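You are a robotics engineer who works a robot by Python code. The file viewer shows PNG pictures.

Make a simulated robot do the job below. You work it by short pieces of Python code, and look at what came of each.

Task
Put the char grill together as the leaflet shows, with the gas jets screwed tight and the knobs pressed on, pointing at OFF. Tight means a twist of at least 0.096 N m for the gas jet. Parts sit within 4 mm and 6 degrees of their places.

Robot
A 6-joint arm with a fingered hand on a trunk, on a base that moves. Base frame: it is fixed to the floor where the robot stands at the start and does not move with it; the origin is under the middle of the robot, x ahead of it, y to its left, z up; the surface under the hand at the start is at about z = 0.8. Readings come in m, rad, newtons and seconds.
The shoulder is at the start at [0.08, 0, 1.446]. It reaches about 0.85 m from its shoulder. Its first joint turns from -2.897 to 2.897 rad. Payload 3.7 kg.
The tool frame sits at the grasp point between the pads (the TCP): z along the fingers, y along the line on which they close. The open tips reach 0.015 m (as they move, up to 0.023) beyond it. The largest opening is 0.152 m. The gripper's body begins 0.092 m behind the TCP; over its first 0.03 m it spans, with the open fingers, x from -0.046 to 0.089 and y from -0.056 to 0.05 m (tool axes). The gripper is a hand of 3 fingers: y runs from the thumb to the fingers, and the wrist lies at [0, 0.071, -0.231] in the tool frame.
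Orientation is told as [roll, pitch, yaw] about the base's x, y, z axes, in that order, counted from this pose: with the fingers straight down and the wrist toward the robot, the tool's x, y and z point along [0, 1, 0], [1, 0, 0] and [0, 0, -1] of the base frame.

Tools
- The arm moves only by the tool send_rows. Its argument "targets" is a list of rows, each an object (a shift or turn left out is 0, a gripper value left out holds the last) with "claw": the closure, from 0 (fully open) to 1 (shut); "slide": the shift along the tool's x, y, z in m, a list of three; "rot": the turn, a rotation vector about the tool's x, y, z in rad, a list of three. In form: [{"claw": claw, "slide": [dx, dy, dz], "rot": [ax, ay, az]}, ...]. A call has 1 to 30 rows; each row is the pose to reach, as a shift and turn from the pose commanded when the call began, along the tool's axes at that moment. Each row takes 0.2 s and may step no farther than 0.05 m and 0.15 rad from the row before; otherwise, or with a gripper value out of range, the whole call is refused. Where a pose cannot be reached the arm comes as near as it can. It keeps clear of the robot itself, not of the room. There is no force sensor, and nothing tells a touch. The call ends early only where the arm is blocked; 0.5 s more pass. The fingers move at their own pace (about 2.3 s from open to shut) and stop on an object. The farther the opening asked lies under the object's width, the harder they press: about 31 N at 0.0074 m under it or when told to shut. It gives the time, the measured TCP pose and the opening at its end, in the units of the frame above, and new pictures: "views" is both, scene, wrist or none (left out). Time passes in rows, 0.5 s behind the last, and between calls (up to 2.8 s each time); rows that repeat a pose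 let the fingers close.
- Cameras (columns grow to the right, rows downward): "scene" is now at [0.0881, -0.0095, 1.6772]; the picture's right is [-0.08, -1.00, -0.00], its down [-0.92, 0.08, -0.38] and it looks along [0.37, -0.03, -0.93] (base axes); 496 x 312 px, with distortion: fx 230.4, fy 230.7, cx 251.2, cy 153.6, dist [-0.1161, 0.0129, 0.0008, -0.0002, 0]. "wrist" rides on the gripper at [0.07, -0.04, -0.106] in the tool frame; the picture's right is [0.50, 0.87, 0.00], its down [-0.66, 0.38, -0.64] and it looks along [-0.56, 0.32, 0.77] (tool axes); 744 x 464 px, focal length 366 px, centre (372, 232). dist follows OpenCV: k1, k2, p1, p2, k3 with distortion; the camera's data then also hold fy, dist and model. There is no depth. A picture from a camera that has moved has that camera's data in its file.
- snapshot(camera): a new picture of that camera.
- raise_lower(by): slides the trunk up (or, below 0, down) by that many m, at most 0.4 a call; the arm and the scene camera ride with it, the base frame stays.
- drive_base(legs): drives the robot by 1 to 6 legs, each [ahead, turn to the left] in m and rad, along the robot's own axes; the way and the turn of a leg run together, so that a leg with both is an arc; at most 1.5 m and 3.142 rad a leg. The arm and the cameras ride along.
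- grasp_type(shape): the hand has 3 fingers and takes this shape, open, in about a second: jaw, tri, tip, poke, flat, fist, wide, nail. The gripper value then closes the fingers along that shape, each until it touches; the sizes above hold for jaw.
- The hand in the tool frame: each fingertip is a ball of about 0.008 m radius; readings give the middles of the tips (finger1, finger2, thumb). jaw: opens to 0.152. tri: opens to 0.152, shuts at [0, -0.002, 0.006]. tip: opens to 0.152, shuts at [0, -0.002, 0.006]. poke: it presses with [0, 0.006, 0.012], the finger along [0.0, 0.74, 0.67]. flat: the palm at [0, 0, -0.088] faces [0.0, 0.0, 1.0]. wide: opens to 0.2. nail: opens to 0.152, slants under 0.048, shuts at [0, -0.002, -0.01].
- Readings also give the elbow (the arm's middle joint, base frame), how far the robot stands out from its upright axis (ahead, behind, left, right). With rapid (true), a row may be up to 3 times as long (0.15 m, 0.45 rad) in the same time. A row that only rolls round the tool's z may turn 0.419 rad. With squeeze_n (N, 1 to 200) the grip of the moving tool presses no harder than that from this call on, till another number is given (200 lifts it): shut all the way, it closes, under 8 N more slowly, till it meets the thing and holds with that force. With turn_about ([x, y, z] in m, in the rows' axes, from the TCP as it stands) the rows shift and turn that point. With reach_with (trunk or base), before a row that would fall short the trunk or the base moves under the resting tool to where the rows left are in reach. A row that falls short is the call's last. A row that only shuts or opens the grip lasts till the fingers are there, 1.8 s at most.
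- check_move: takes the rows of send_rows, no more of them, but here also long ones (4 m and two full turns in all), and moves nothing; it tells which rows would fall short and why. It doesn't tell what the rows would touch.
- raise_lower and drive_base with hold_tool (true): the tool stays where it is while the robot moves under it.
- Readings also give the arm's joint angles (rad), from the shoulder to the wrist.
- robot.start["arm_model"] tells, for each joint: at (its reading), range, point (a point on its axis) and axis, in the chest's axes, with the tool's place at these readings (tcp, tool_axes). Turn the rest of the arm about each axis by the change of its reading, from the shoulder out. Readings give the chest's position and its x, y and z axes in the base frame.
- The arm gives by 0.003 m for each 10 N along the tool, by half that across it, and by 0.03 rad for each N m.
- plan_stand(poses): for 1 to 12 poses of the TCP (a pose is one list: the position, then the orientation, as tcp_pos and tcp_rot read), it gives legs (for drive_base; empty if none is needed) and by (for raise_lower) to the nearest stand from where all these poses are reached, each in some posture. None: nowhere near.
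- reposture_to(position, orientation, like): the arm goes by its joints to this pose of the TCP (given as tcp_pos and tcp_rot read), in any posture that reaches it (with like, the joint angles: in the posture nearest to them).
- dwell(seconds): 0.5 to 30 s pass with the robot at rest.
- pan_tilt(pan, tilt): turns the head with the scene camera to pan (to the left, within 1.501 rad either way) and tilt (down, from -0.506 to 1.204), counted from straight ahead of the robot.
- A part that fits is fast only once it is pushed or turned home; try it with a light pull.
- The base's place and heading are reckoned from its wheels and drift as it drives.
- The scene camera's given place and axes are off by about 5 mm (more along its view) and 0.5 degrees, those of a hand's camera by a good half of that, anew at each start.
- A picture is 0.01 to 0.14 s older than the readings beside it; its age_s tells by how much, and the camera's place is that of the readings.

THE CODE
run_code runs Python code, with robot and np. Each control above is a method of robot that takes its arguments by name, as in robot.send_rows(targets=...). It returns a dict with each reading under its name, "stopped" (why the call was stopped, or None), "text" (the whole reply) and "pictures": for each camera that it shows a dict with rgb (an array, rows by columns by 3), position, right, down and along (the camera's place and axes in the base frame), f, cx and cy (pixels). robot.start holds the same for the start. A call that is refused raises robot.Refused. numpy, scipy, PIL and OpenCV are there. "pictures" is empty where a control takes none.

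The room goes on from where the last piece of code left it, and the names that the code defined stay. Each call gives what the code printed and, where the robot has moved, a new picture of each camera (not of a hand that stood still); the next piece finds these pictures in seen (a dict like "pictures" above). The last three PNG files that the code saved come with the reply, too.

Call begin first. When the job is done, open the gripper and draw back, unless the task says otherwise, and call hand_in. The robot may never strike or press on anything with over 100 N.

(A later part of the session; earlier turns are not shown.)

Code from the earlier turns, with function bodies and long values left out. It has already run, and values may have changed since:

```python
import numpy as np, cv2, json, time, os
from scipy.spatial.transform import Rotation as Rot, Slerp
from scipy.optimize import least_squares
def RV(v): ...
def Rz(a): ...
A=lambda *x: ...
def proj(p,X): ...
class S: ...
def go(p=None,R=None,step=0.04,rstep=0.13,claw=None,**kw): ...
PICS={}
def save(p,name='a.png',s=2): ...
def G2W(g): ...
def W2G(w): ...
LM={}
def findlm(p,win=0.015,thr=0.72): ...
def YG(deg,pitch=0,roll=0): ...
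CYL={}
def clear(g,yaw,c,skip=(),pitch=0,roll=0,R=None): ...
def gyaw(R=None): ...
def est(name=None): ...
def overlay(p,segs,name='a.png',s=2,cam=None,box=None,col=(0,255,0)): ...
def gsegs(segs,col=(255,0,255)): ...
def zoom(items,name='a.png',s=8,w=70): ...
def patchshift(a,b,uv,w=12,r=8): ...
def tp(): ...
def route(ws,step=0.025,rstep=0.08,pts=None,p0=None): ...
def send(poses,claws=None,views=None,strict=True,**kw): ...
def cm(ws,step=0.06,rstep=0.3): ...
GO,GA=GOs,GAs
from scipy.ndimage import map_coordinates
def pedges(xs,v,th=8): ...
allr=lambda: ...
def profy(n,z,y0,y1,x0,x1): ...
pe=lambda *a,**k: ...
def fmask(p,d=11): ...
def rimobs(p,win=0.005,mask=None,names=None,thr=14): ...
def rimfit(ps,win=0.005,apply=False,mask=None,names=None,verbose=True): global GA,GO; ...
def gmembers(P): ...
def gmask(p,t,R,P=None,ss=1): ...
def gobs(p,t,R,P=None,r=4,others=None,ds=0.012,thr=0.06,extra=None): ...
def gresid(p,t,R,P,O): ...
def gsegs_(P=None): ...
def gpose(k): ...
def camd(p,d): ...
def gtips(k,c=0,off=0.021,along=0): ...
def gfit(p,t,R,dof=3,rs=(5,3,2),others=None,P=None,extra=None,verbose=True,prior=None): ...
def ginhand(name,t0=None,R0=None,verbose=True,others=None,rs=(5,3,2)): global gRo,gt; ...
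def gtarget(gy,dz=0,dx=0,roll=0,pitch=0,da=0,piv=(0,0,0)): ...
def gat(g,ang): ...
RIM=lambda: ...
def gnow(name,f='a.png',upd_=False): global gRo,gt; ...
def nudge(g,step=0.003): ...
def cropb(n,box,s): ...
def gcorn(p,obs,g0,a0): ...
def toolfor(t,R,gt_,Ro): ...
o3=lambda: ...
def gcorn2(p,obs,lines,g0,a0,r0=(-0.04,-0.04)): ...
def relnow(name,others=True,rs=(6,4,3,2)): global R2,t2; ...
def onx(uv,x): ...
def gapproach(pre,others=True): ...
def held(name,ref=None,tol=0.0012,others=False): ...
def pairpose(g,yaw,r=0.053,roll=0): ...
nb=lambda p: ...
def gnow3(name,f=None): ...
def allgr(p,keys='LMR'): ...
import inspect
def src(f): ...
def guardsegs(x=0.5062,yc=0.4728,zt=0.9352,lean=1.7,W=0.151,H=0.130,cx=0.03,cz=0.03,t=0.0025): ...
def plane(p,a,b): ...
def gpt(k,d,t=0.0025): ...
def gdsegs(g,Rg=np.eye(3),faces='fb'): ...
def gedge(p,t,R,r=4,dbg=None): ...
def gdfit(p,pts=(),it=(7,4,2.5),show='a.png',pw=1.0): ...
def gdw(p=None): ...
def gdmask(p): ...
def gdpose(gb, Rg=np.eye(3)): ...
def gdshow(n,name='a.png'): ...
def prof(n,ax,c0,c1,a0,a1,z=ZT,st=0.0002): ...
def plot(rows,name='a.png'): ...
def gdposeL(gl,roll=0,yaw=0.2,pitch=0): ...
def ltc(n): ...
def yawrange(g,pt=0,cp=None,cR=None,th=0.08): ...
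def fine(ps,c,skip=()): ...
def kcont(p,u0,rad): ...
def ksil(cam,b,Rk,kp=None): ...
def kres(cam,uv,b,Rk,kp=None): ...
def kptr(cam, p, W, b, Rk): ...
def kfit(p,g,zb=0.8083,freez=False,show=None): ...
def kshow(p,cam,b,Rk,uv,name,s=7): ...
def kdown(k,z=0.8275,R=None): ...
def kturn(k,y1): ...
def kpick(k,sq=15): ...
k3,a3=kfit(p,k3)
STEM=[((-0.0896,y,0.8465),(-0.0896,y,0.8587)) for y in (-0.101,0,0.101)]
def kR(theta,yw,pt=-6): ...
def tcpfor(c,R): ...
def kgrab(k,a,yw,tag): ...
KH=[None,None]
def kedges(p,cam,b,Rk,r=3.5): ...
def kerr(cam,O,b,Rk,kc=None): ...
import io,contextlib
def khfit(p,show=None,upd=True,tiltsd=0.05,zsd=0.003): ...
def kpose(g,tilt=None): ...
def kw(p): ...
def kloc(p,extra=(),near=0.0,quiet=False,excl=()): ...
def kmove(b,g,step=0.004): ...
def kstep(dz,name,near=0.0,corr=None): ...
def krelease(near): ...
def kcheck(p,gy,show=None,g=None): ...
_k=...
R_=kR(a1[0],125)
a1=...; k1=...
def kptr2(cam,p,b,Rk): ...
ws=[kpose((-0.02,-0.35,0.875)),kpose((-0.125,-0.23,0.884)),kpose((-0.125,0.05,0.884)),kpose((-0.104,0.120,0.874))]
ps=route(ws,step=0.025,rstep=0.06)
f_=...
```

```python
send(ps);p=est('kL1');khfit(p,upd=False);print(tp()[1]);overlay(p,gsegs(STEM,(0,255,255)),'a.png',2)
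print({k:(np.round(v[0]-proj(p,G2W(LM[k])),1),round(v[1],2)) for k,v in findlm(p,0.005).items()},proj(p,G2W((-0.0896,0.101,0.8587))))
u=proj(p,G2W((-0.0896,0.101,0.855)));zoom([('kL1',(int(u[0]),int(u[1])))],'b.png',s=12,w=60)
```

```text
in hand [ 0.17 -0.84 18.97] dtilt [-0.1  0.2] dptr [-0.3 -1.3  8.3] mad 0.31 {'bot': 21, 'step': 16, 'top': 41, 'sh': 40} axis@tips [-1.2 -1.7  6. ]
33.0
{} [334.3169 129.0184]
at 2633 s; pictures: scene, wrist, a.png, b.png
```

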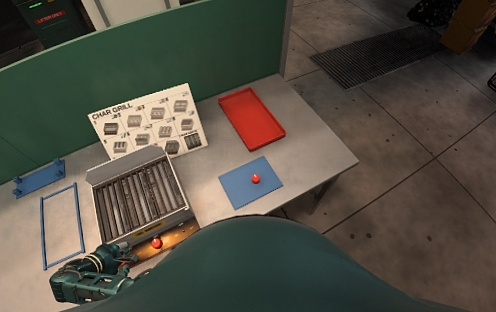

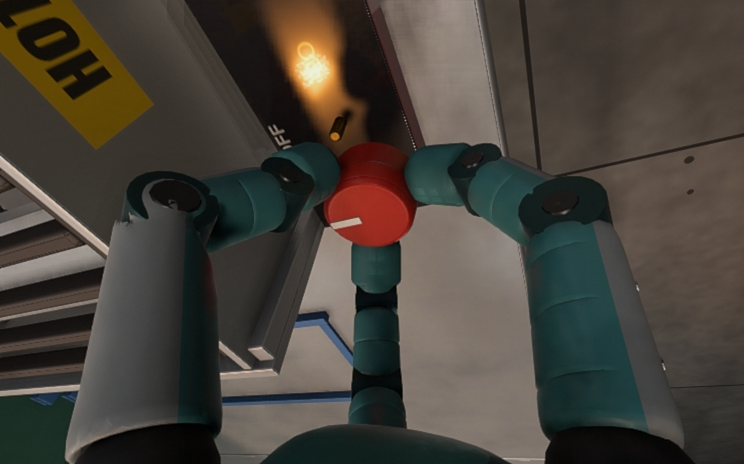

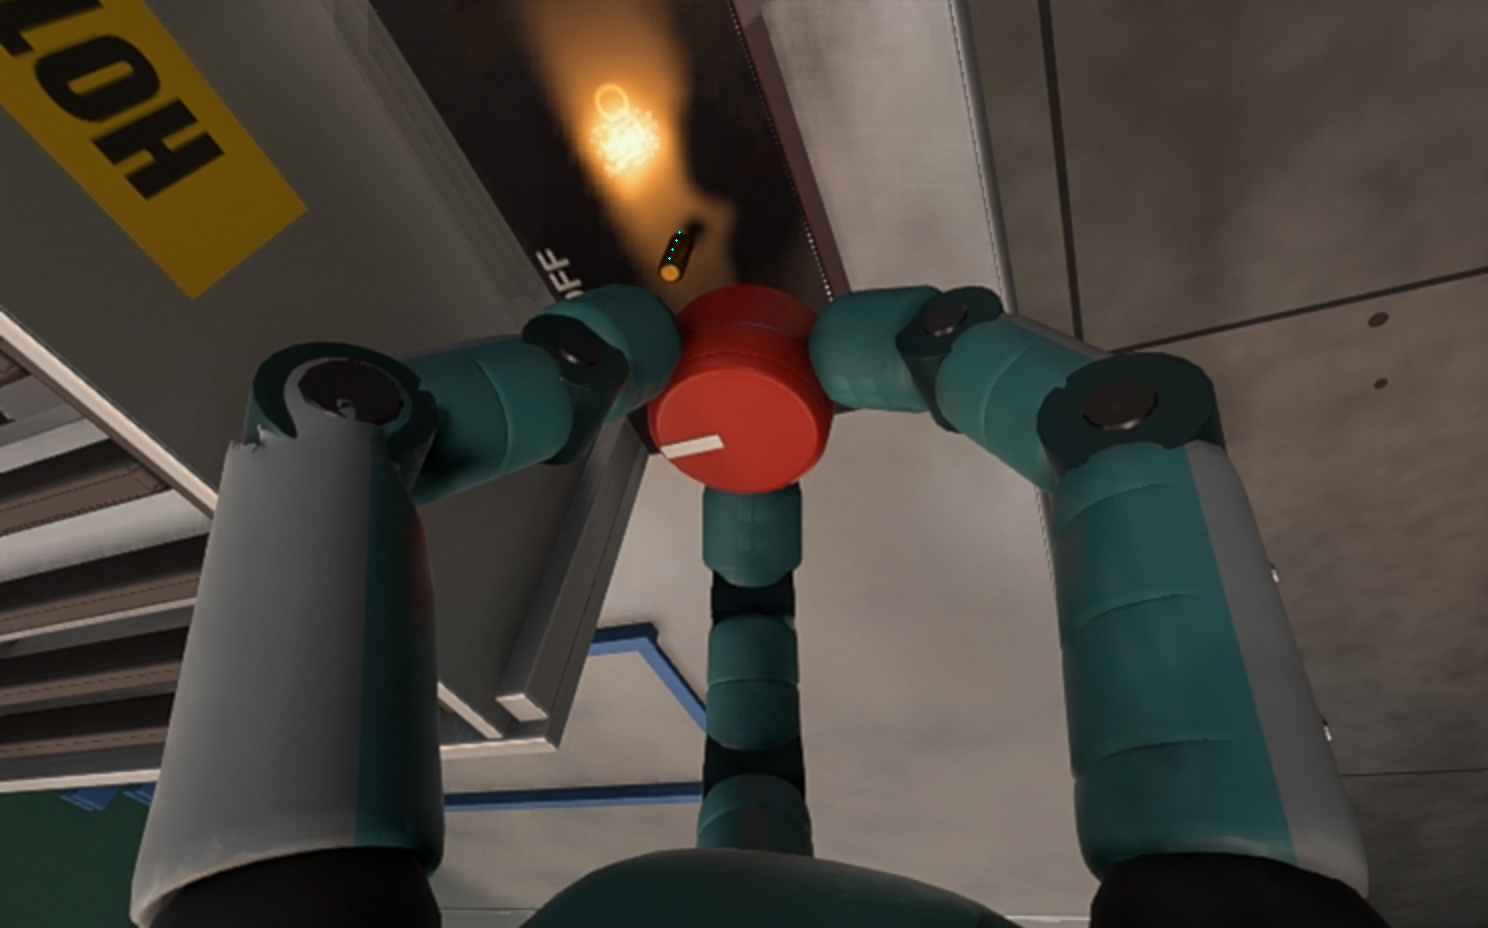

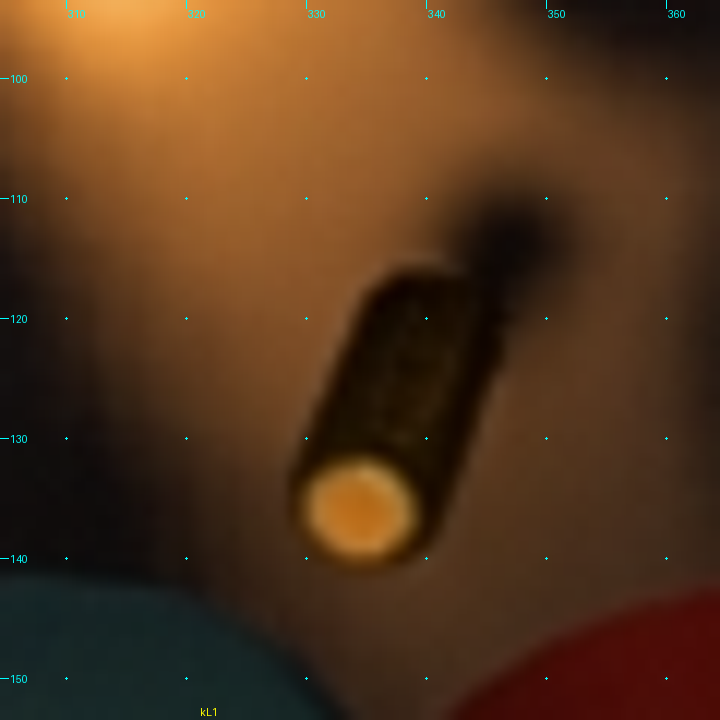

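```python
KH[0]=A(0.00018,-0.0006,0.0191)
b=kloc(PICS['kL1'],near=0.101,extra=[((-0.0896,0.101,0.8587),(334.5,136.0))])
kmove(b,(-0.0896,0.101,0.866));p=est('kL2');print({k:(np.round(v[0]-proj(p,G2W(LM[k])),1),round(v[1],2)) for k,v in findlm(p,0.005,0.6).items()});print(kw(p));save(p,'a.png',2)
```

```text
lm [] shift [1.3 2.9 0.1] 0.0 res [ 0. -0.] | knob-stem [-14.   16.4 874.9] rot [ 0.2 -0.3 -0.2]
{'lL': (array([-1.1,  8.7]), 0.89)}
(array([-0.0885,  0.1037,  0.8657]), array([ 0.2407, -0.2243, -0.2009]))
at 2635 s; pictures: scene, wrist, a.png
```

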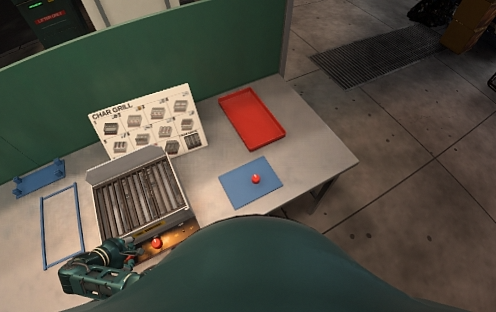

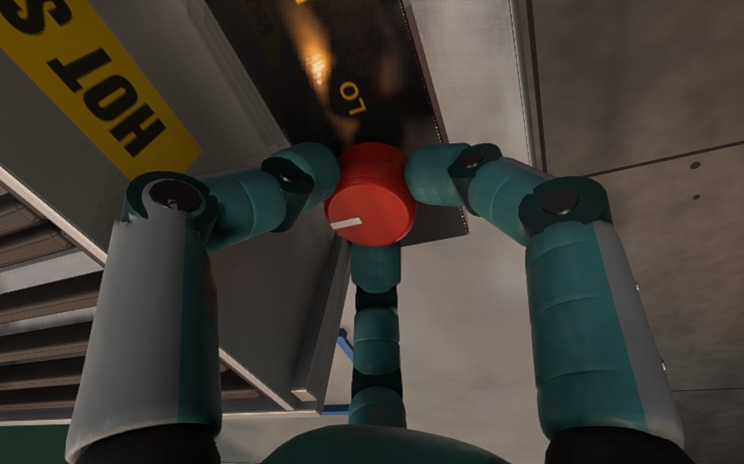

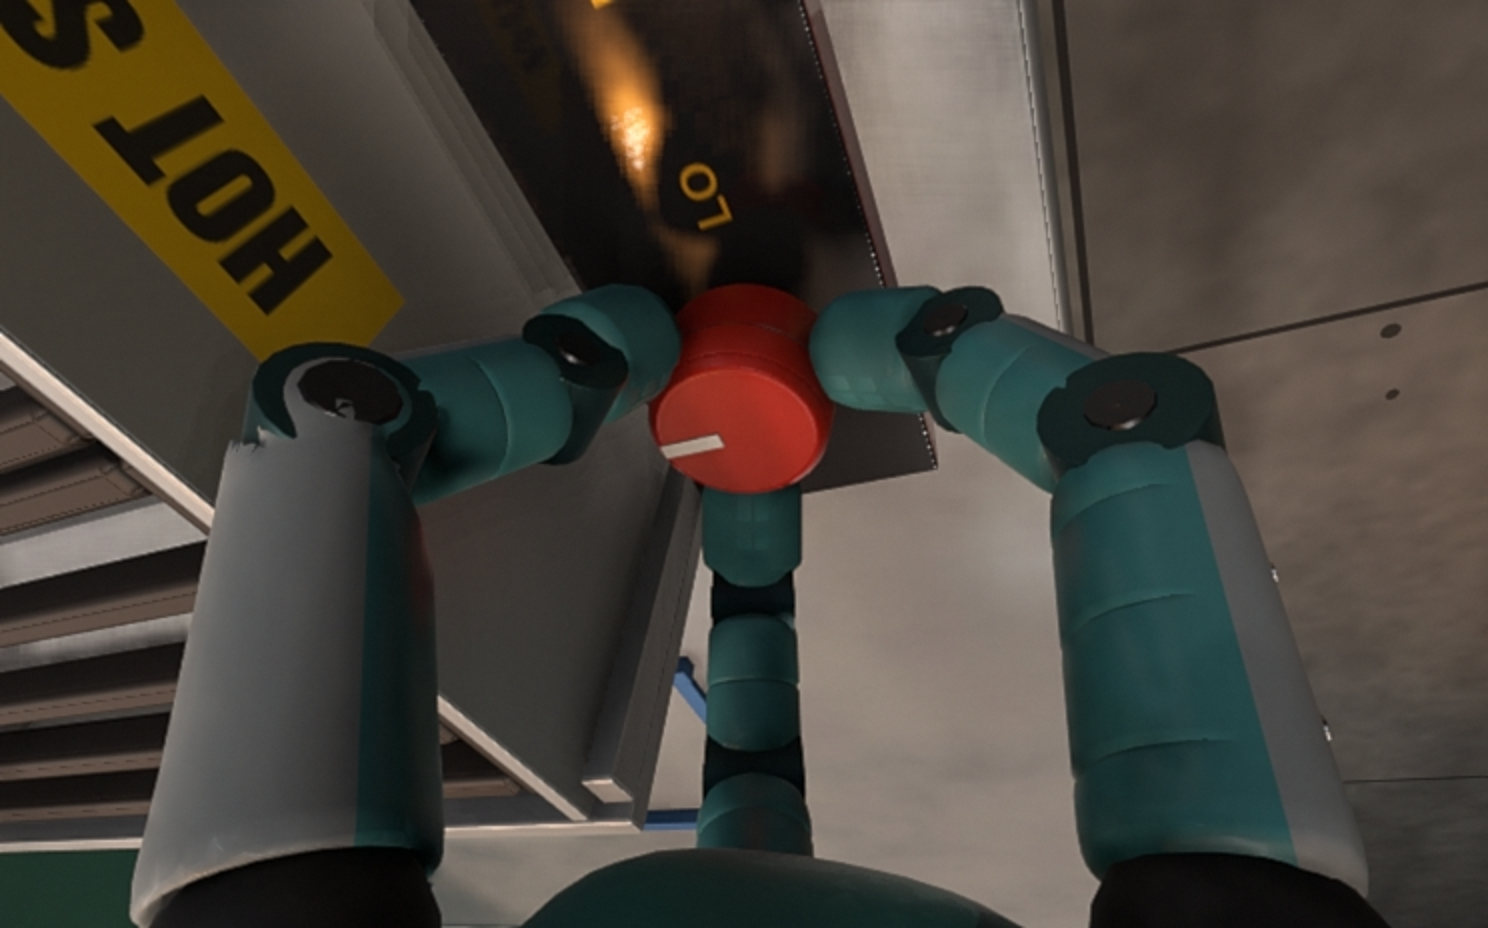

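```python
N=0.101
b=kloc(PICS['kL2'],near=N);kmove(b,(-0.0896,N,0.862),0.002);p=est('kL3');b=kloc(p,near=N)
b=kstep(0.002,'kL4',N,corr=b);b=kstep(0.002,'kL5',N,corr=b);b=kstep(0.002,'kL6',N);b=kstep(0.002,'kL7',N)
```

```text
lm ['lL'] shift [1.8 3.  0.1] 0.0 res [ 0. -0.] | knob-stem [ -0.7  -0.4 865.6] rot [ 0.2 -0.2 -0.2]
lm ['lL'] shift [1.5 2.6 0.1] 0.0 res [ 0. -0.] | knob-stem [  0.1   0.8 862.5] rot [ 0.3 -0.3 -0.2]
cmd z 859.7 read [-91.2 104.1 878.7] open 33.0 lm ['lL'] shift [1.4 2.5 0.1] 0.0 res [ 0. -0.] | knob-stem [ -0.2   0.1 860. ] rot [ 0.2 -0.3 -0.3]
in hand [ 0.4  -0.86 18.7 ] dtilt [-0.1  0.2] dptr [-0.2 -1.5  8.3] mad 0.24 {'bot': 21, 'step': 9, 'top': 41, 'sh': 44} axis@tips [-0.9 -1.7  6. ]
cmd z 857.7 read [-92.4 104.3 877.3] open 33.0 lm ['lL'] shift [1.  2.1 0. ] 0.0 res [ 0. -0.] | knob-stem [ -0.8   0.9 858.1] rot [ 0.2 -0.2 -0.2]
in hand [ 0.46 -0.88 18.63] dtilt [0.  0.3] dptr [-0.2 -1.4  8.3] mad 0.23 {'bot': 21, 'step': 7, 'top': 41, 'sh': 42} axis@tips [-0.9 -1.7  6. ]
cmd z 855.7 read [-90.6 104.7 874.3] open 33.0 lm ['lL'] shift [1.8 2.7 0.1] 0.0 res [ 0. -0.] | knob-stem [ -0.2   0.7 855.2] rot [ 0.2 -0.3 -0.2]
in hand [ 0.4  -0.84 18.72] dtilt [-0.   0.2] dptr [-0.2 -1.3  8.3] mad 0.27 {'bot': 21, 'step': 9, 'top': 41, 'sh': 44} axis@tips [-0.9 -1.7  6. ]
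cmd z 853.7 read [-90.4 103.4 872.6] open 33.0 lm ['lL'] shift [1.2 1.9 0. ] 0.0 res [ 0. -0.] | knob-stem [  0.6   0.3 853.5] rot [ 0.2 -0.3 -0.2]
in hand [ 0.54 -0.8  18.54] dtilt [0.1 0.1] dptr [-0.3 -1.5  8.3] mad 0.2 {'bot': 20, 'step': 5, 'top': 41, 'sh': 44} axis@tips [-0.8 -1.7  6. ]
at 2639 s; pictures: scene, wrist
```

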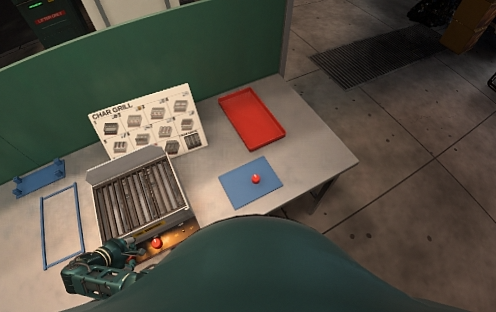

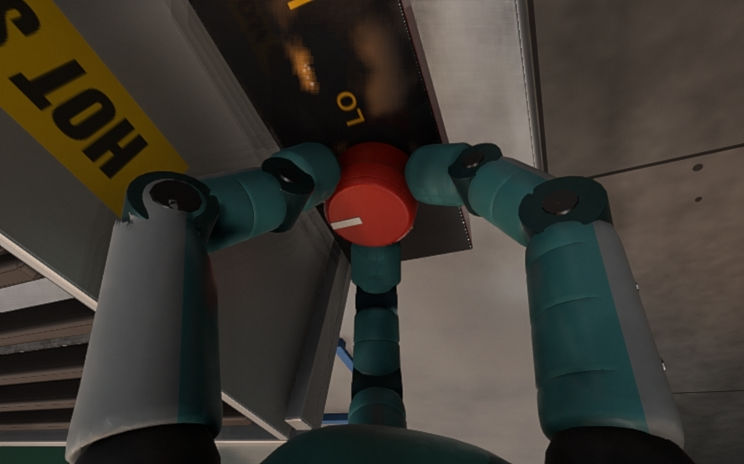

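```python
def kstep2(dz,name):
    go(S.pc+A(0,0,-dz),S.Rc,step=0.0015);p=est(name);zc=(S.pc+S.Rc@KH[0])[2];zr=(S.p+S.R@KH[0])[2]
    with contextlib.redirect_stdout(io.StringIO()): t,R=khfit(p,upd=False)
    Rg=Rz(-GA)@p['tR']@R
    print('cmd %.1f read %.1f'%(zc*1000,zr*1000),'knob',(W2G(S.p+S.R@t)*1000).round(1),'rot',np.degrees(Rot.from_matrix(Rg).as_rotvec()).round(1),'open',tp()[1]);return zc,zr
def kpress(tag):
    for i in range(10):
        zc,zr=kstep2(0.002,tag+'p%d'%i)
        if zr-zc>0.0055 or zc<0.8395: break
    robot.dwell(seconds=0.6);z0=zr
    zc,zr=kstep2(-(zr-zc),tag+'n');zc,zr=kstep2(-0.0015,tag+'u1');zc,zr=kstep2(-0.0015,tag+'u2');print('rise under pull',round((zr-z0)*1000,1),'lag',round((zc-zr)*1000,1))
kpress('kL')
```

```text
cmd 851.7 read 851.9 knob [-88.2 102.6 852.3] rot [-0.  -0.6 -0.6] open 32.9
cmd 849.7 read 850.7 knob [-88.4 103.  851.1] rot [ 0.1 -0.2 -0.4] open 32.9
cmd 847.7 read 847.0 knob [-88.5 104.3 847.3] rot [ 0.1 -0.2 -0.4] open 32.9
cmd 845.7 read 846.9 knob [-88.8 103.7 847.6] rot [ 0.2 -0.2 -0.2] open 33.6
cmd 843.7 read 846.5 knob [-88.6 103.8 847.5] rot [-0.  -0.3 -0.5] open 33.7
cmd 841.7 read 845.8 knob [-89.2 103.  847.3] rot [-0.  -0.2 -0.5] open 33.7
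cmd 839.7 read 845.5 knob [-89.1 103.2 847.1] rot [ 0.2 -0.3 -0.5] open 33.8
cmd 845.5 read 846.2 knob [-89.2 103.2 847.2] rot [ 0.  -0.3 -0.6] open 33.4
cmd 847.0 read 848.3 knob [-88.8 103.3 849.2] rot [ 0.4 -0.1 -0.4] open 33.7
cmd 848.5 read 848.7 knob [-88.7 103.1 849.1] rot [ 0.1 -0.2 -0.5] open 33.5
rise under pull 3.2 lag -0.2
at 2649 s; pictures: scene, wrist
```

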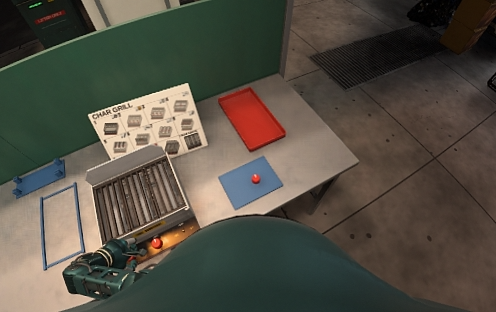

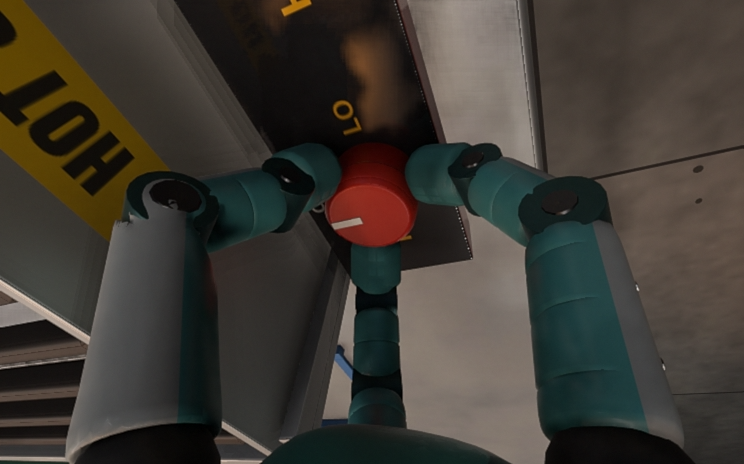

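```python
for n in ['kLp0','kLp1','kLp2','kLp3','kLp4','kLp5','kLp6','kLn','kLu1','kLu2']: print(n,np.round(patchshift(PICS['kLn'],PICS[n],(345,113),w=12,r=10),2),np.round(patchshift(PICS['kLn'],PICS[n],(100,160),w=20,r=14),2),np.round(patchshift(PICS['kLn'],PICS[n],(346,223),w=12,r=6),2))
for n in ['kM9','kM10','kM11','kM12','kM14','kM15','kM16','kM17','kM18']: print(n,np.round(patchshift(PICS['kM16'],PICS[n],(334,112),w=9,r=10),2),np.round(patchshift(PICS['kM16'],PICS[n],(300,340),w=20,r=14),2))
```

```text
kLp0 [ 0.75 -6.    0.98] [ 11.75 -10.75   0.96] [-0.75 -1.    1.  ]
kLp1 [-0.25 -3.75  0.99] [ 5.75 -6.75  0.99] [ 0.   -1.25  1.  ]
kLp2 [ 0.  -1.5  1. ] [ 2.   -2.25  1.  ] [ 0.   -1.25  1.  ]
kLp3 [-0.25  0.25  1.  ] [0.5  0.25 1.  ] [ 0.75 -0.75  1.  ]
kLp4 [0. 0. 1.] [-0.25  0.25  1.  ] [0.5 0.  1. ]
kLp5 [0.25 0.5  1.  ] [-0.5  1.   1. ] [-0.25  0.75  1.  ]
kLp6 [0.25 0.75 1.  ] [-1.  2.  1.] [0.   1.25 1.  ]
kLn [0. 0. 1.] [0. 0. 1.] [0. 0. 1.]
kLu1 [ 0.   -0.25  1.  ] [ 0.5  -0.25  1.  ] [-0.25 -0.25  1.  ]
kLu2 [ 0.25 -0.5   1.  ] [ 2. -1.  1.] [ 0.5 -1.   1. ]
kM9 [ 1.75 -4.    0.99] [ 2.   -7.5   0.98]
kM10 [ 0.75 -0.5   0.99] [ 0.75 -2.25  0.99]
kM11 [0.   0.25 1.  ] [-0.25 -0.25  1.  ]
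kM12 [-0.25  0.    1.  ] [-0.5  0.5  1. ]
kM14 [0.   0.25 1.  ] [-0.5   1.25  0.99]
kM15 [0. 0. 1.] [-0.25  0.5   1.  ]
kM16 [0. 0. 1.] [0. 0. 1.]
kM17 [0.25 0.25 1.  ] [ 0.   -0.25  1.  ]
kM18 [0.5 0.  1. ] [ 0.5  -0.75  0.99]
at 2649 s; pictures: none, as the robot has not moved
```

```python
kstep2(0.0035,'kLr');go(S.pc+A(0,0,0.0015),S.Rc,step=0.002)
krelease(N);p=est('kL20');kcheck(p,0.103,'a.png')
CYL['k1']=([-0.0896,0.101],0.0178,0.8705)
R_=kR(a3[0],114);k3=A(CYL['k3'][0][0],CYL['k3'][0][1],0.8083)
ws=[(G2W((-0.125,0.09,0.905)),S.Rc),(G2W((-0.125,-0.24,0.905)),YG(115,-6)),(G2W((k3[0],k3[1],0.90)),R_),(tcpfor((k3[0],k3[1],0.858),R_),R_)]
ps=route(ws,step=0.035,rstep=0.1);f_=fine(ps,0.72);print(f_,cm(ws)[:100])
if ps and f_[0]>5:
    send(ps);p=est('kn14');k3,a3=kfit(p,k3);kcheck(p,0,g=k3)
```

```text
cmd 845.0 read 848.3 knob [-88.7 103.1 849.1] rot [ 0.  -0.1 -0.4] open 33.6
([[24.5, 14.8, 6.4], [-24.4, 13.3, 5.8], [0.1, -28.8, 6.2]], 43.4)
knob at [-88.5 103.8 847.5] ptr [-0.3 -1.1  8.3] mad 0.33 115
ok True n 21 marg 0.22 env (0.013, 'mat') leaf None
(np.float64(16.4), 'k1') every row is in reach
fingertips at the last pose, as now bent (base frame): [[0.441, -0.545, 0.855]
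knob [ -13.5 -444.1  808.3] ptr [-14.  -10.8   9.4] n 176 mad 0.27 mean -0.77
knob at [ -13.7 -444.1  808.3] ptr [-13.9 -14.4   8.6] mad 0.19 126
at 2658 s; pictures: scene, wrist, a.png
```

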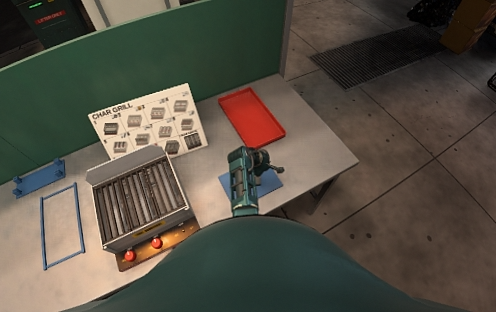

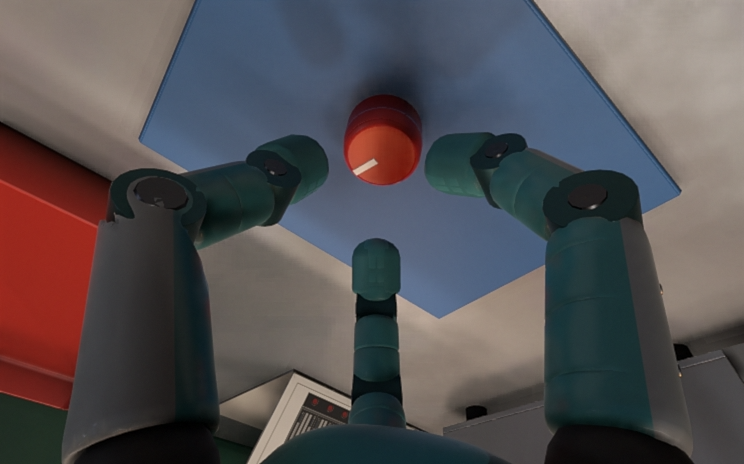

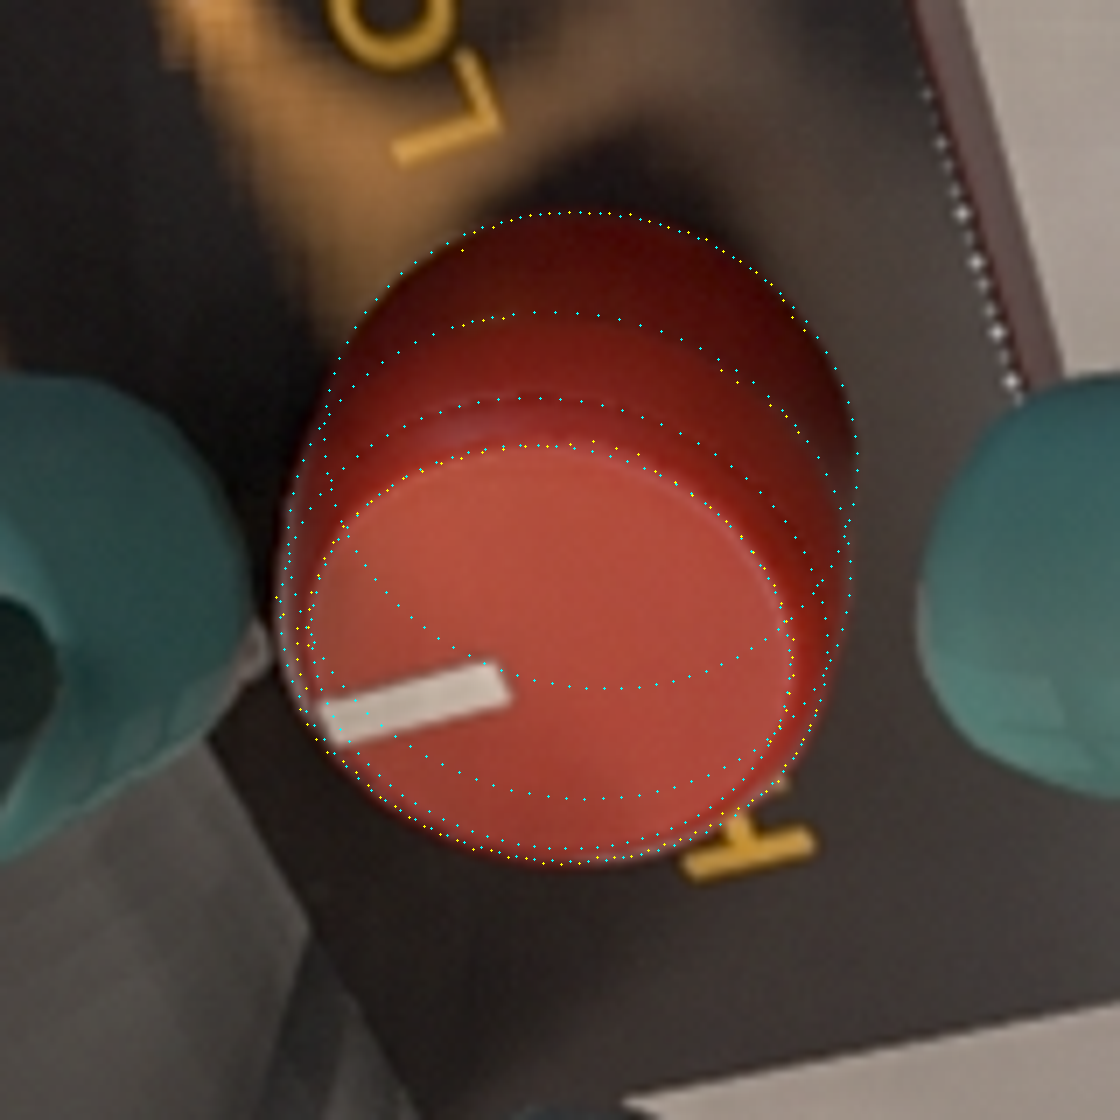

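```python
kgrab(k3,a3[0],114,'kR')
khfit(PICS['kRa'],upd=False);khfit(PICS['kRc'],show='b.png')
N=-0.101
ws=[kpose((-0.04,-0.38,0.875)),kpose((-0.125,-0.23,0.884)),kpose((-0.12,-0.12,0.884)),kpose((-0.096,N+0.022,0.874))]
print(gyaw(ws[-1][1]),clear(W2G(kpose((-0.0896,N,0.847))[0]),0,0.76,skip=('fascia','stemL'),R=ws[-1][1]))
ps=route(ws,step=0.025,rstep=0.06)
if ps and abs(gyaw(ws[-1][1])-114)<6:
    f_=fine(ps,0.78,skip=('k3','stemL'));print(f_,cm(ws)[:100])
    if f_[0]>5:
        send(ps);p=est('kR1');khfit(p,upd=False);print(tp()[1]);overlay(p,gsegs(STEM,(0,255,255)),'a.png',2)
        print({k:(np.round(v[0]-proj(p,G2W(LM[k])),1),round(v[1],2)) for k,v in findlm(p,0.005).items()},proj(p,G2W((-0.0896,N,0.8587))))
        u=proj(p,G2W((-0.0896,N,0.855)));zoom([('kR1',(int(u[0]),int(u[1])))],'c.png',s=12,w=60)
```

```text
at [ -13.7 -444.5  826.7] want [ -14.1 -444.   828.8] [[-42.5, -433.4, 817.9], [11.2, -423.9, 823.1], [-7.6, -476.1, 822.1]]
knob [ -13.8 -444.6  808.3] ptr [-14.2 -10.5   9.6] n 197 mad 0.36 mean -1.61
knob [ -13.5 -444.5  807.9] ptr [-14.1 -10.2   9.6] n 197 mad 0.4 mean -1.45
([[19.9, 12.2, 4.5], [-17.8, 10.7, 5.0], [-0.6, -23.6, 4.8]], 33.4)
in hand before closing [ 1.5  0.5 17.7]
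([[19.9, 12.2, 4.5], [-17.8, 10.7, 5.0], [-0.6, -23.6, 4.8]], 33.4)
in hand [ 1.86  0.51 17.8 ] dtilt [-0.2  0.4] dptr [-0.2 -1.2  8.5] mad 0.26 {'bot': 22, 'step': 22, 'top': 41, 'sh': 40} axis@tips [0.8 0.1 6. ]
in hand [ 2.32  0.26 16.44] dtilt [-0.5 -1.4] dptr [ 0.3 -0.8  8.6] mad 0.27 {'bot': 21, 'step': 20, 'top': 41, 'sh': 40} axis@tips [ 1.5 -0.3  6. ]
113.84474136220693 (np.float64(8.1), 'panel')
ok True n 19 marg 0.26 env (0.004, 'grill') leaf None
(np.float64(14.9), 'panel') every row is in reach
fingertips at the last pose, as now bent (base frame): [[0.276, -0.217, 0.883]
in hand [ 2.92  0.06 15.96] dtilt [0.9 0.9] dptr [ 0.1 -2.   8.2] mad 0.24 {'bot': 16, 'step': 18, 'top': 41, 'sh': 42} axis@tips [ 1.9 -0.4  6. ]
33.3
{'oL': (array([-0.7,  0. ]), 0.76), 'lL': (array([-1.3,  0.2]), 0.98), 'oM': (array([-0.9,  0.6]), 0.75), 'lM': (array([-1.2,  1. ]), 0.73), 'lR': (array([-0.6,  3.5]), 0.9)} [337.9991 126.1518]
at 2668 s; pictures: scene, wrist, b.png, a.png, c.png
```

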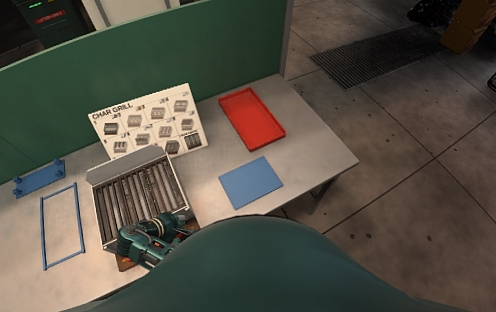

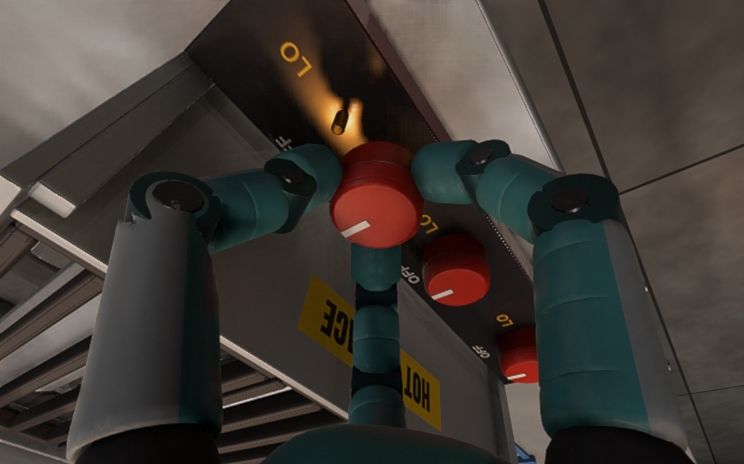

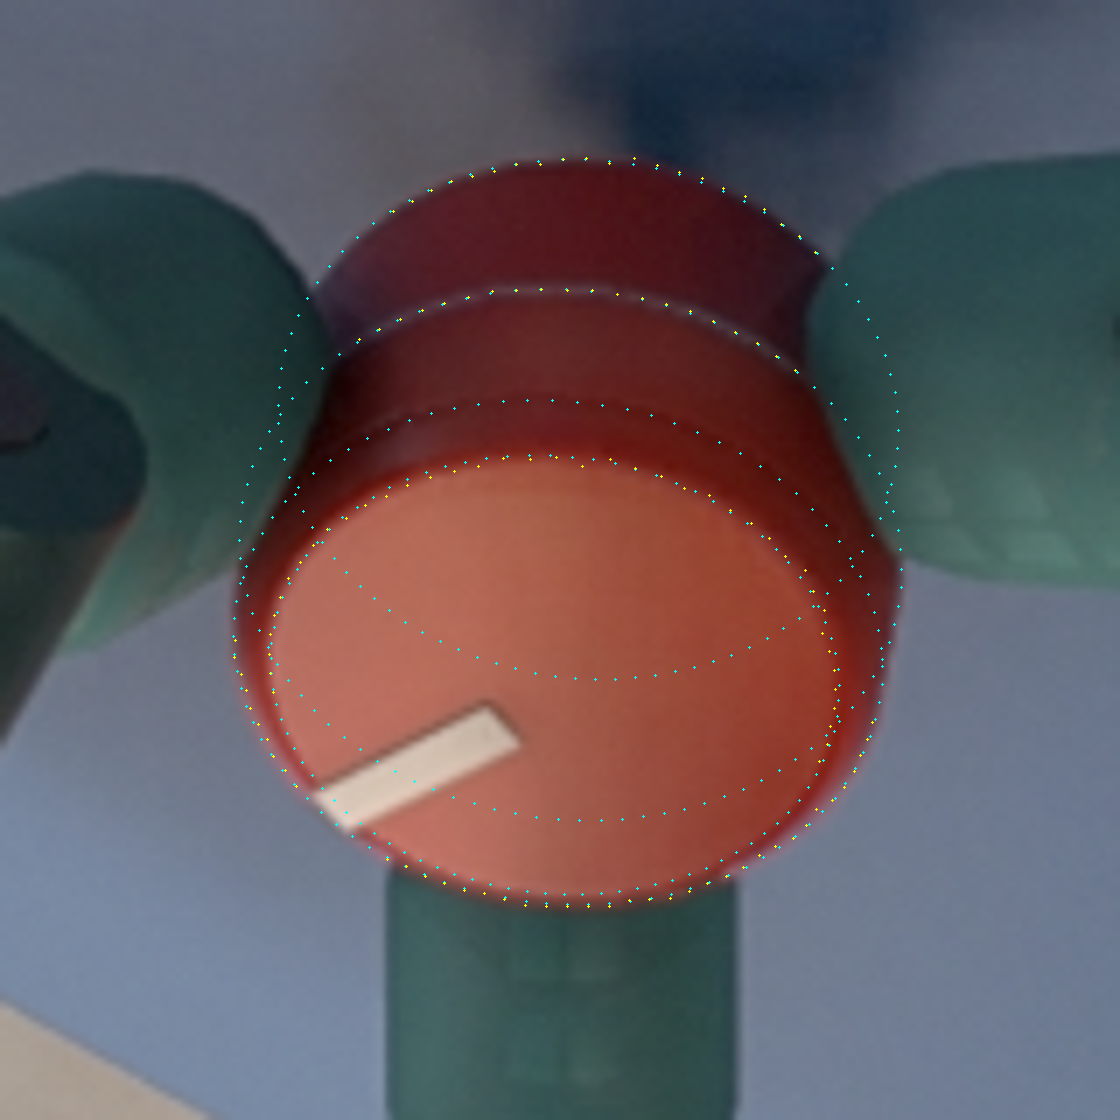

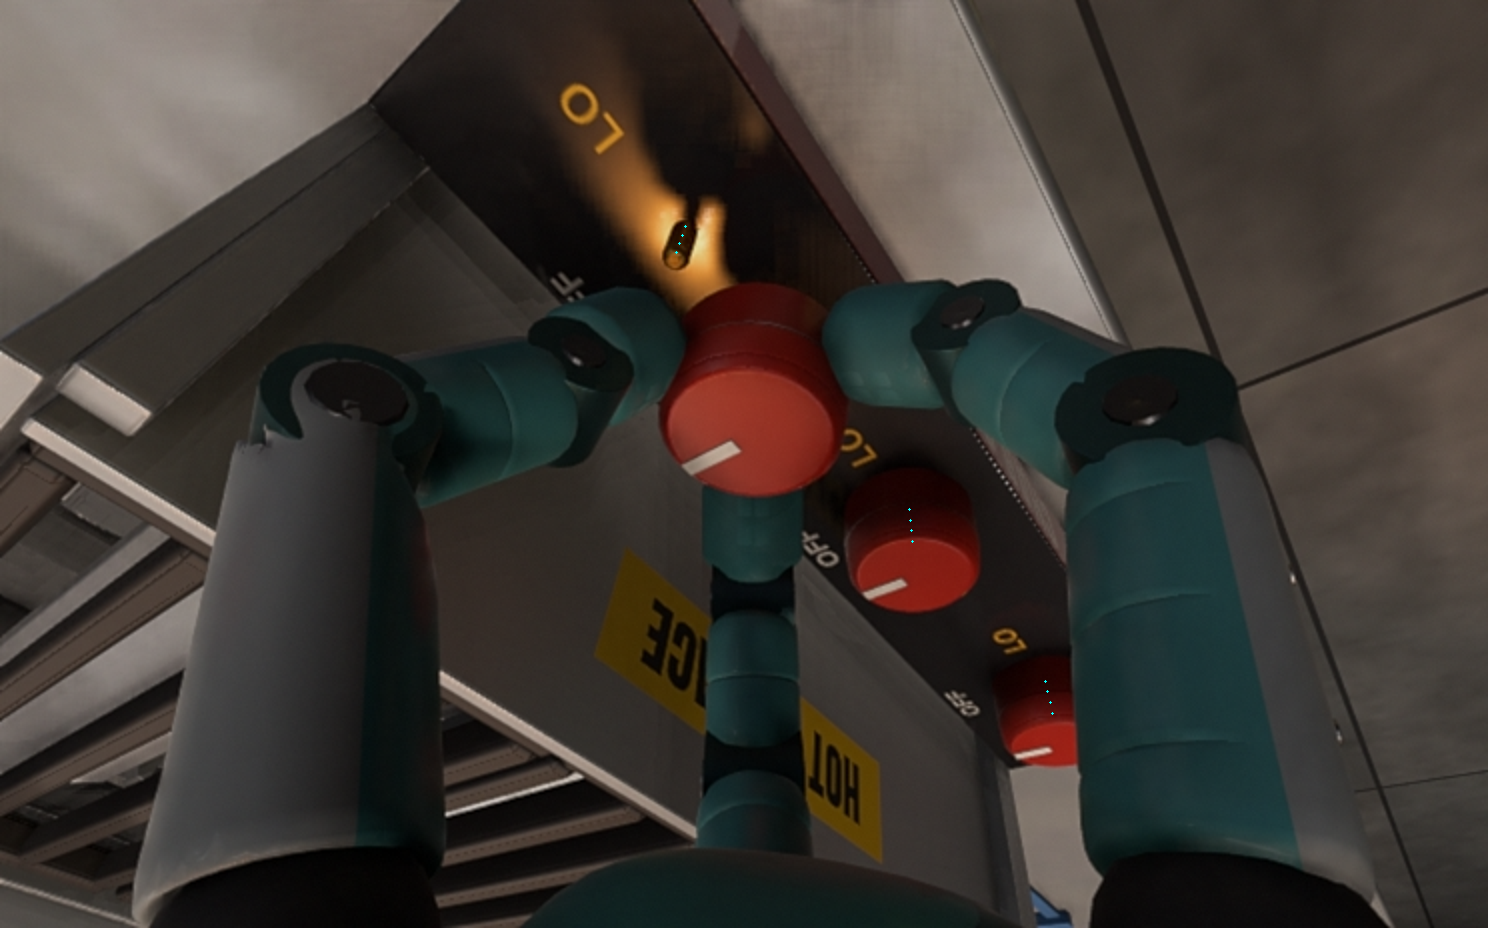

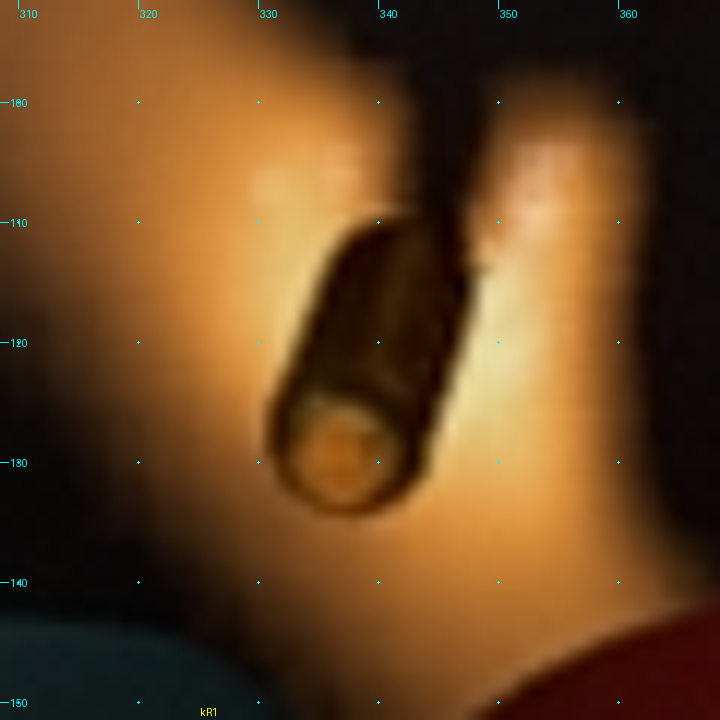

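```python
t1,R1=khfit(PICS['kR1'],upd=False);KH[0]=0.5*(KH[0]+t1);KH[1]=KH[1]@RV(0.5*Rot.from_matrix(KH[1].T@R1).as_rotvec())
kloc(PICS['kR1'],near=N);b=kloc(PICS['kR1'],near=N,extra=[((-0.0896,N,0.8587),(336.8,129.2))])
P_,R_=kpose(W2G(S.pc+S.Rc@KH[0]));go(P_,R_,step=0.004,rstep=0.02)
kmove(b,(-0.0896,N,0.866));p=est('kR2');b=kloc(p,near=N)
kmove(b,(-0.0896,N,0.862),0.002);p=est('kR3');b=kloc(p,near=N)
b=kstep(0.002,'kR4',N,corr=b);b=kstep(0.002,'kR5',N,corr=b);b=kstep(0.002,'kR6',N);b=kstep(0.002,'kR7',N)
```

```text
in hand [ 2.92  0.06 15.96] dtilt [0.9 0.9] dptr [ 0.1 -2.   8.2] mad 0.24 {'bot': 16, 'step': 18, 'top': 41, 'sh': 42} axis@tips [ 1.9 -0.4  6. ]
lm ['lL', 'lR'] shift [ 1.2  0.8 -0.4] 0.04 res [ 0.   0.2 -0.  -0. ] | knob-stem [ -6.7  22.4 873.9] rot [-0.6  0.4 -0.1]
lm ['lL', 'lR'] shift [ 1.3  0.8 -0.3] 0.02 res [-0.1  0.3 -0.2  0.2  0.2 -0.2] | knob-stem [ -6.8  22.4 873.8] rot [-0.6  0.4 -0.1]
lm ['lL', 'lM'] shift [ 1.  -0.9 -0.1] -0.02 res [ 0.  0. -0.  0.] | knob-stem [ -0.7  -1.2 866.8] rot [ 0.2  0.1 -0.1]
lm ['lL', 'lM'] shift [ 0.4 -0.3 -0.1] -0.01 res [ 0.   0.1 -0.  -0. ] | knob-stem [ -0.6   0.7 861.8] rot [ 0.2  0.  -0.1]
cmd z 859.6 read [-87.5 -99.2 876.4] open 33.7 lm ['lL', 'lM'] shift [ 0.3 -0.1 -0.2] -0.03 res [ 0.1  0.1 -0.1 -0.1] | knob-stem [  1.    0.4 859.9] rot [ 0.2  0.  -0.1]
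in hand [ 2.85  0.04 16.04] dtilt [0.7 0.5] dptr [ 0.1 -1.3  8.3] mad 0.24 {'bot': 21, 'step': 17, 'top': 41, 'sh': 43} axis@tips [ 1.8 -0.5  6. ]
cmd z 857.6 read [-90.1 -98.7 874.7] open 33.7 lm ['lL', 'lM', 'lR'] shift [-0.3  0.3 -0.5] -0.0 res [ 0.1  0.2 -0.   0.1 -0.  -0. ] | knob-stem [ -0.2   0.1 858.6] rot [ 0.1  0.  -0.1]
in hand [ 2.84 -0.04 16.07] dtilt [0.8 0.9] dptr [-0.1 -1.6  8.3] mad 0.23 {'bot': 21, 'step': 18, 'top': 41, 'sh': 45} axis@tips [ 1.8 -0.5  6. ]
cmd z 855.6 read [-89.2 -99.4 872.9] open 33.6 lm ['lL', 'lM', 'lR'] shift [ 0.1  0.8 -0.1] 0.01 res [ 0.   0.  -0.   0.1  0.  -0. ] | knob-stem [ -0.2   0.1 856.4] rot [ 0.2 -0.  -0. ]
in hand [ 2.82  0.06 16.13] dtilt [0.9 0.7] dptr [-0.2 -1.2  8.3] mad 0.24 {'bot': 21, 'step': 17, 'top': 41, 'sh': 42} axis@tips [ 1.7 -0.4  6. ]
cmd z 853.6 read [-86.9 -99.3 870.2] open 33.6 lm ['lL', 'lM', 'lR'] shift [ 1.3  0.6 -0.4] 0.09 res [ 0.   0.1 -0.1  0.1  0.  -0.1] | knob-stem [  0.3  -0.2 854.2] rot [ 0.2  0.1 -0. ]
in hand [ 3.03  0.04 15.93] dtilt [1.1 0.9] dptr [ 0.3 -1.6  8.3] mad 0.27 {'bot': 21, 'step': 15, 'top': 41, 'sh': 42} axis@tips [ 1.9 -0.4  6. ]
at 2676 s; pictures: scene, wrist
```

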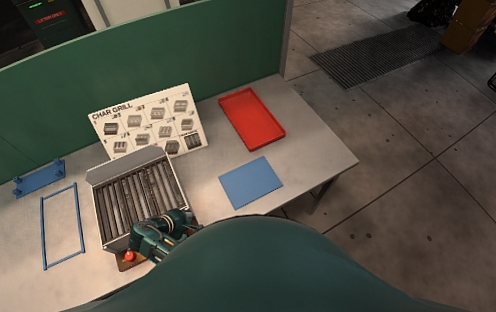

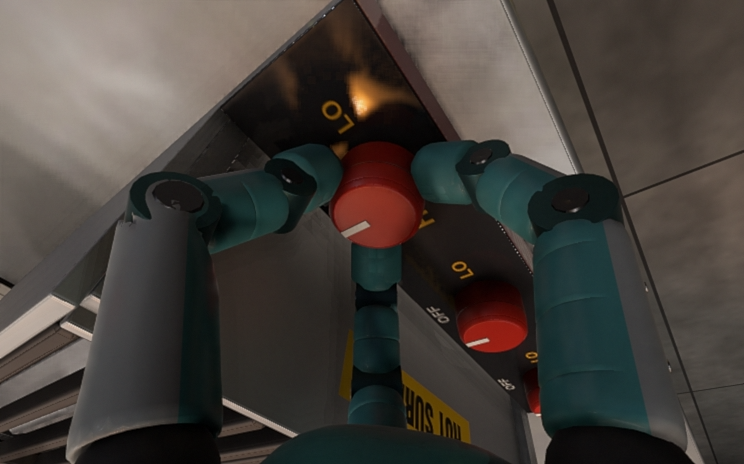

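```python
kpress('kR')
for n in sorted(k for k in PICS if k.startswith('kRp'))+['kRn','kRu1','kRu2']: print(n,np.round(patchshift(PICS['kRn'],PICS[n],(466,283),w=12,r=12),2),np.round(patchshift(PICS['kRn'],PICS[n],(332,118),w=10,r=10),2),np.round(patchshift(PICS['kRn'],PICS[n],(356,229),w=12,r=6),2))
```

```text
cmd 851.6 read 850.9 knob [ -87.5 -100.5  851.1] rot [-0.7  0.8  0. ] open 33.7
cmd 849.6 read 851.3 knob [ -89.8 -101.8  851.6] rot [-0.6  0.7  0.1] open 33.7
cmd 847.6 read 848.6 knob [-88.8 -99.6 848.8] rot [-0.8  0.7  0. ] open 33.7
cmd 845.6 read 847.8 knob [-88.1 -99.4 848.3] rot [-0.6 -0.5 -0.4] open 33.8
cmd 843.6 read 847.5 knob [-88.2 -99.6 848.4] rot [-0.6 -0.4 -0.3] open 33.7
cmd 841.6 read 846.3 knob [ -88.4 -100.3  847.7] rot [-0.3 -0.4 -0.3] open 34.2
cmd 839.6 read 845.8 knob [ -88.5 -100.3  847.7] rot [-0.4 -0.4 -0.2] open 34.1
cmd 845.8 read 847.0 knob [ -88.2 -100.9  847.6] rot [-0.4 -0.3 -0.2] open 33.7
cmd 847.3 read 847.1 knob [ -88.2 -101.   847.6] rot [-0.6 -0.4 -0.2] open 34.0
cmd 848.8 read 847.4 knob [ -88.3 -101.1  847.8] rot [-0.5 -0.3 -0.3] open 33.9
rise under pull 1.6 lag 1.4
kRp0 [-0.25 -6.    1.  ] [ 3.   -4.5   0.98] [ 0.   -0.5   0.97]
kRp1 [-0.25 -4.5   0.99] [ 2.5  -3.    0.99] [ 0.25 -0.5   0.98]
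kRp2 [ 0.25 -1.5   0.99] [ 1.5  -0.75  0.99] [ 0.   -0.5   0.99]
kRp3 [ 0.   -0.25  1.  ] [0.   0.   0.99] [0. 0. 1.]
kRp4 [0.   0.25 1.  ] [0.   0.25 1.  ] [0.   0.25 1.  ]
kRp5 [0.25 1.25 1.  ] [-0.5   1.    0.99] [-0.25  1.5   1.  ]
kRp6 [0. 2. 1.] [-0.75  1.75  0.99] [-0.75  2.5   1.  ]
kRn [0. 0. 1.] [0. 0. 1.] [0. 0. 1.]
kRu1 [-0.25 -0.25  1.  ] [0.   0.   0.99] [0. 0. 1.]
kRu2 [-0.25 -0.5   0.99] [0.5  0.   0.99] [ 0.25 -0.25  1.  ]
at 2686 s; pictures: scene, wrist
```

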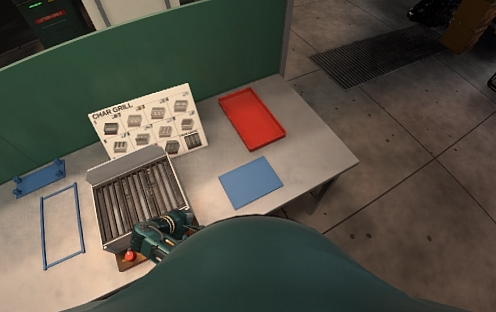

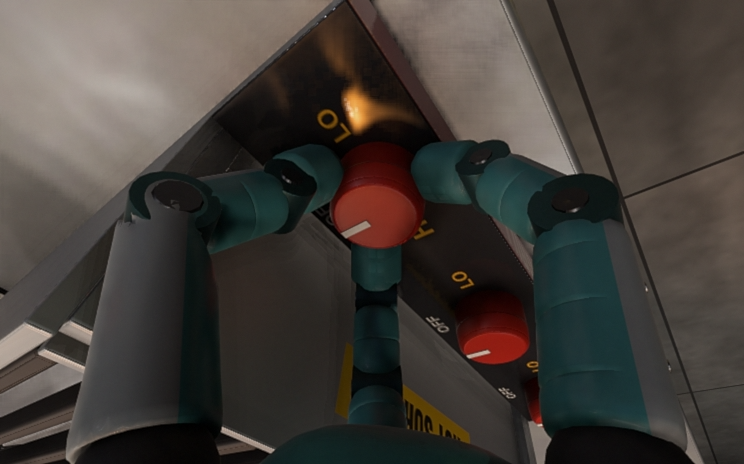

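```python
kstep2(-0.0015,'kRu3');n='kRu3'
print(n,np.round(patchshift(PICS['kRn'],PICS[n],(466,283),w=12,r=12),2),np.round(patchshift(PICS['kRn'],PICS[n],(332,118),w=10,r=10),2),np.round(patchshift(PICS['kRn'],PICS[n],(356,229),w=12,r=6),2))
kstep2(0.0055,'kRr')
```

```text
cmd 850.3 read 846.3 knob [ -88.7 -100.7  846.3] rot [-0.4 -0.2 -0.2] open 33.9
kRu3 [-0.25 -1.    0.99] [0.5  0.   0.99] [ 0.25 -0.5   1.  ]
cmd 844.8 read 847.5 knob [ -88.7 -100.5  848.2] rot [-0.4 -0.4 -0.5] open 34.0
at 2688 s; pictures: scene, wrist
```

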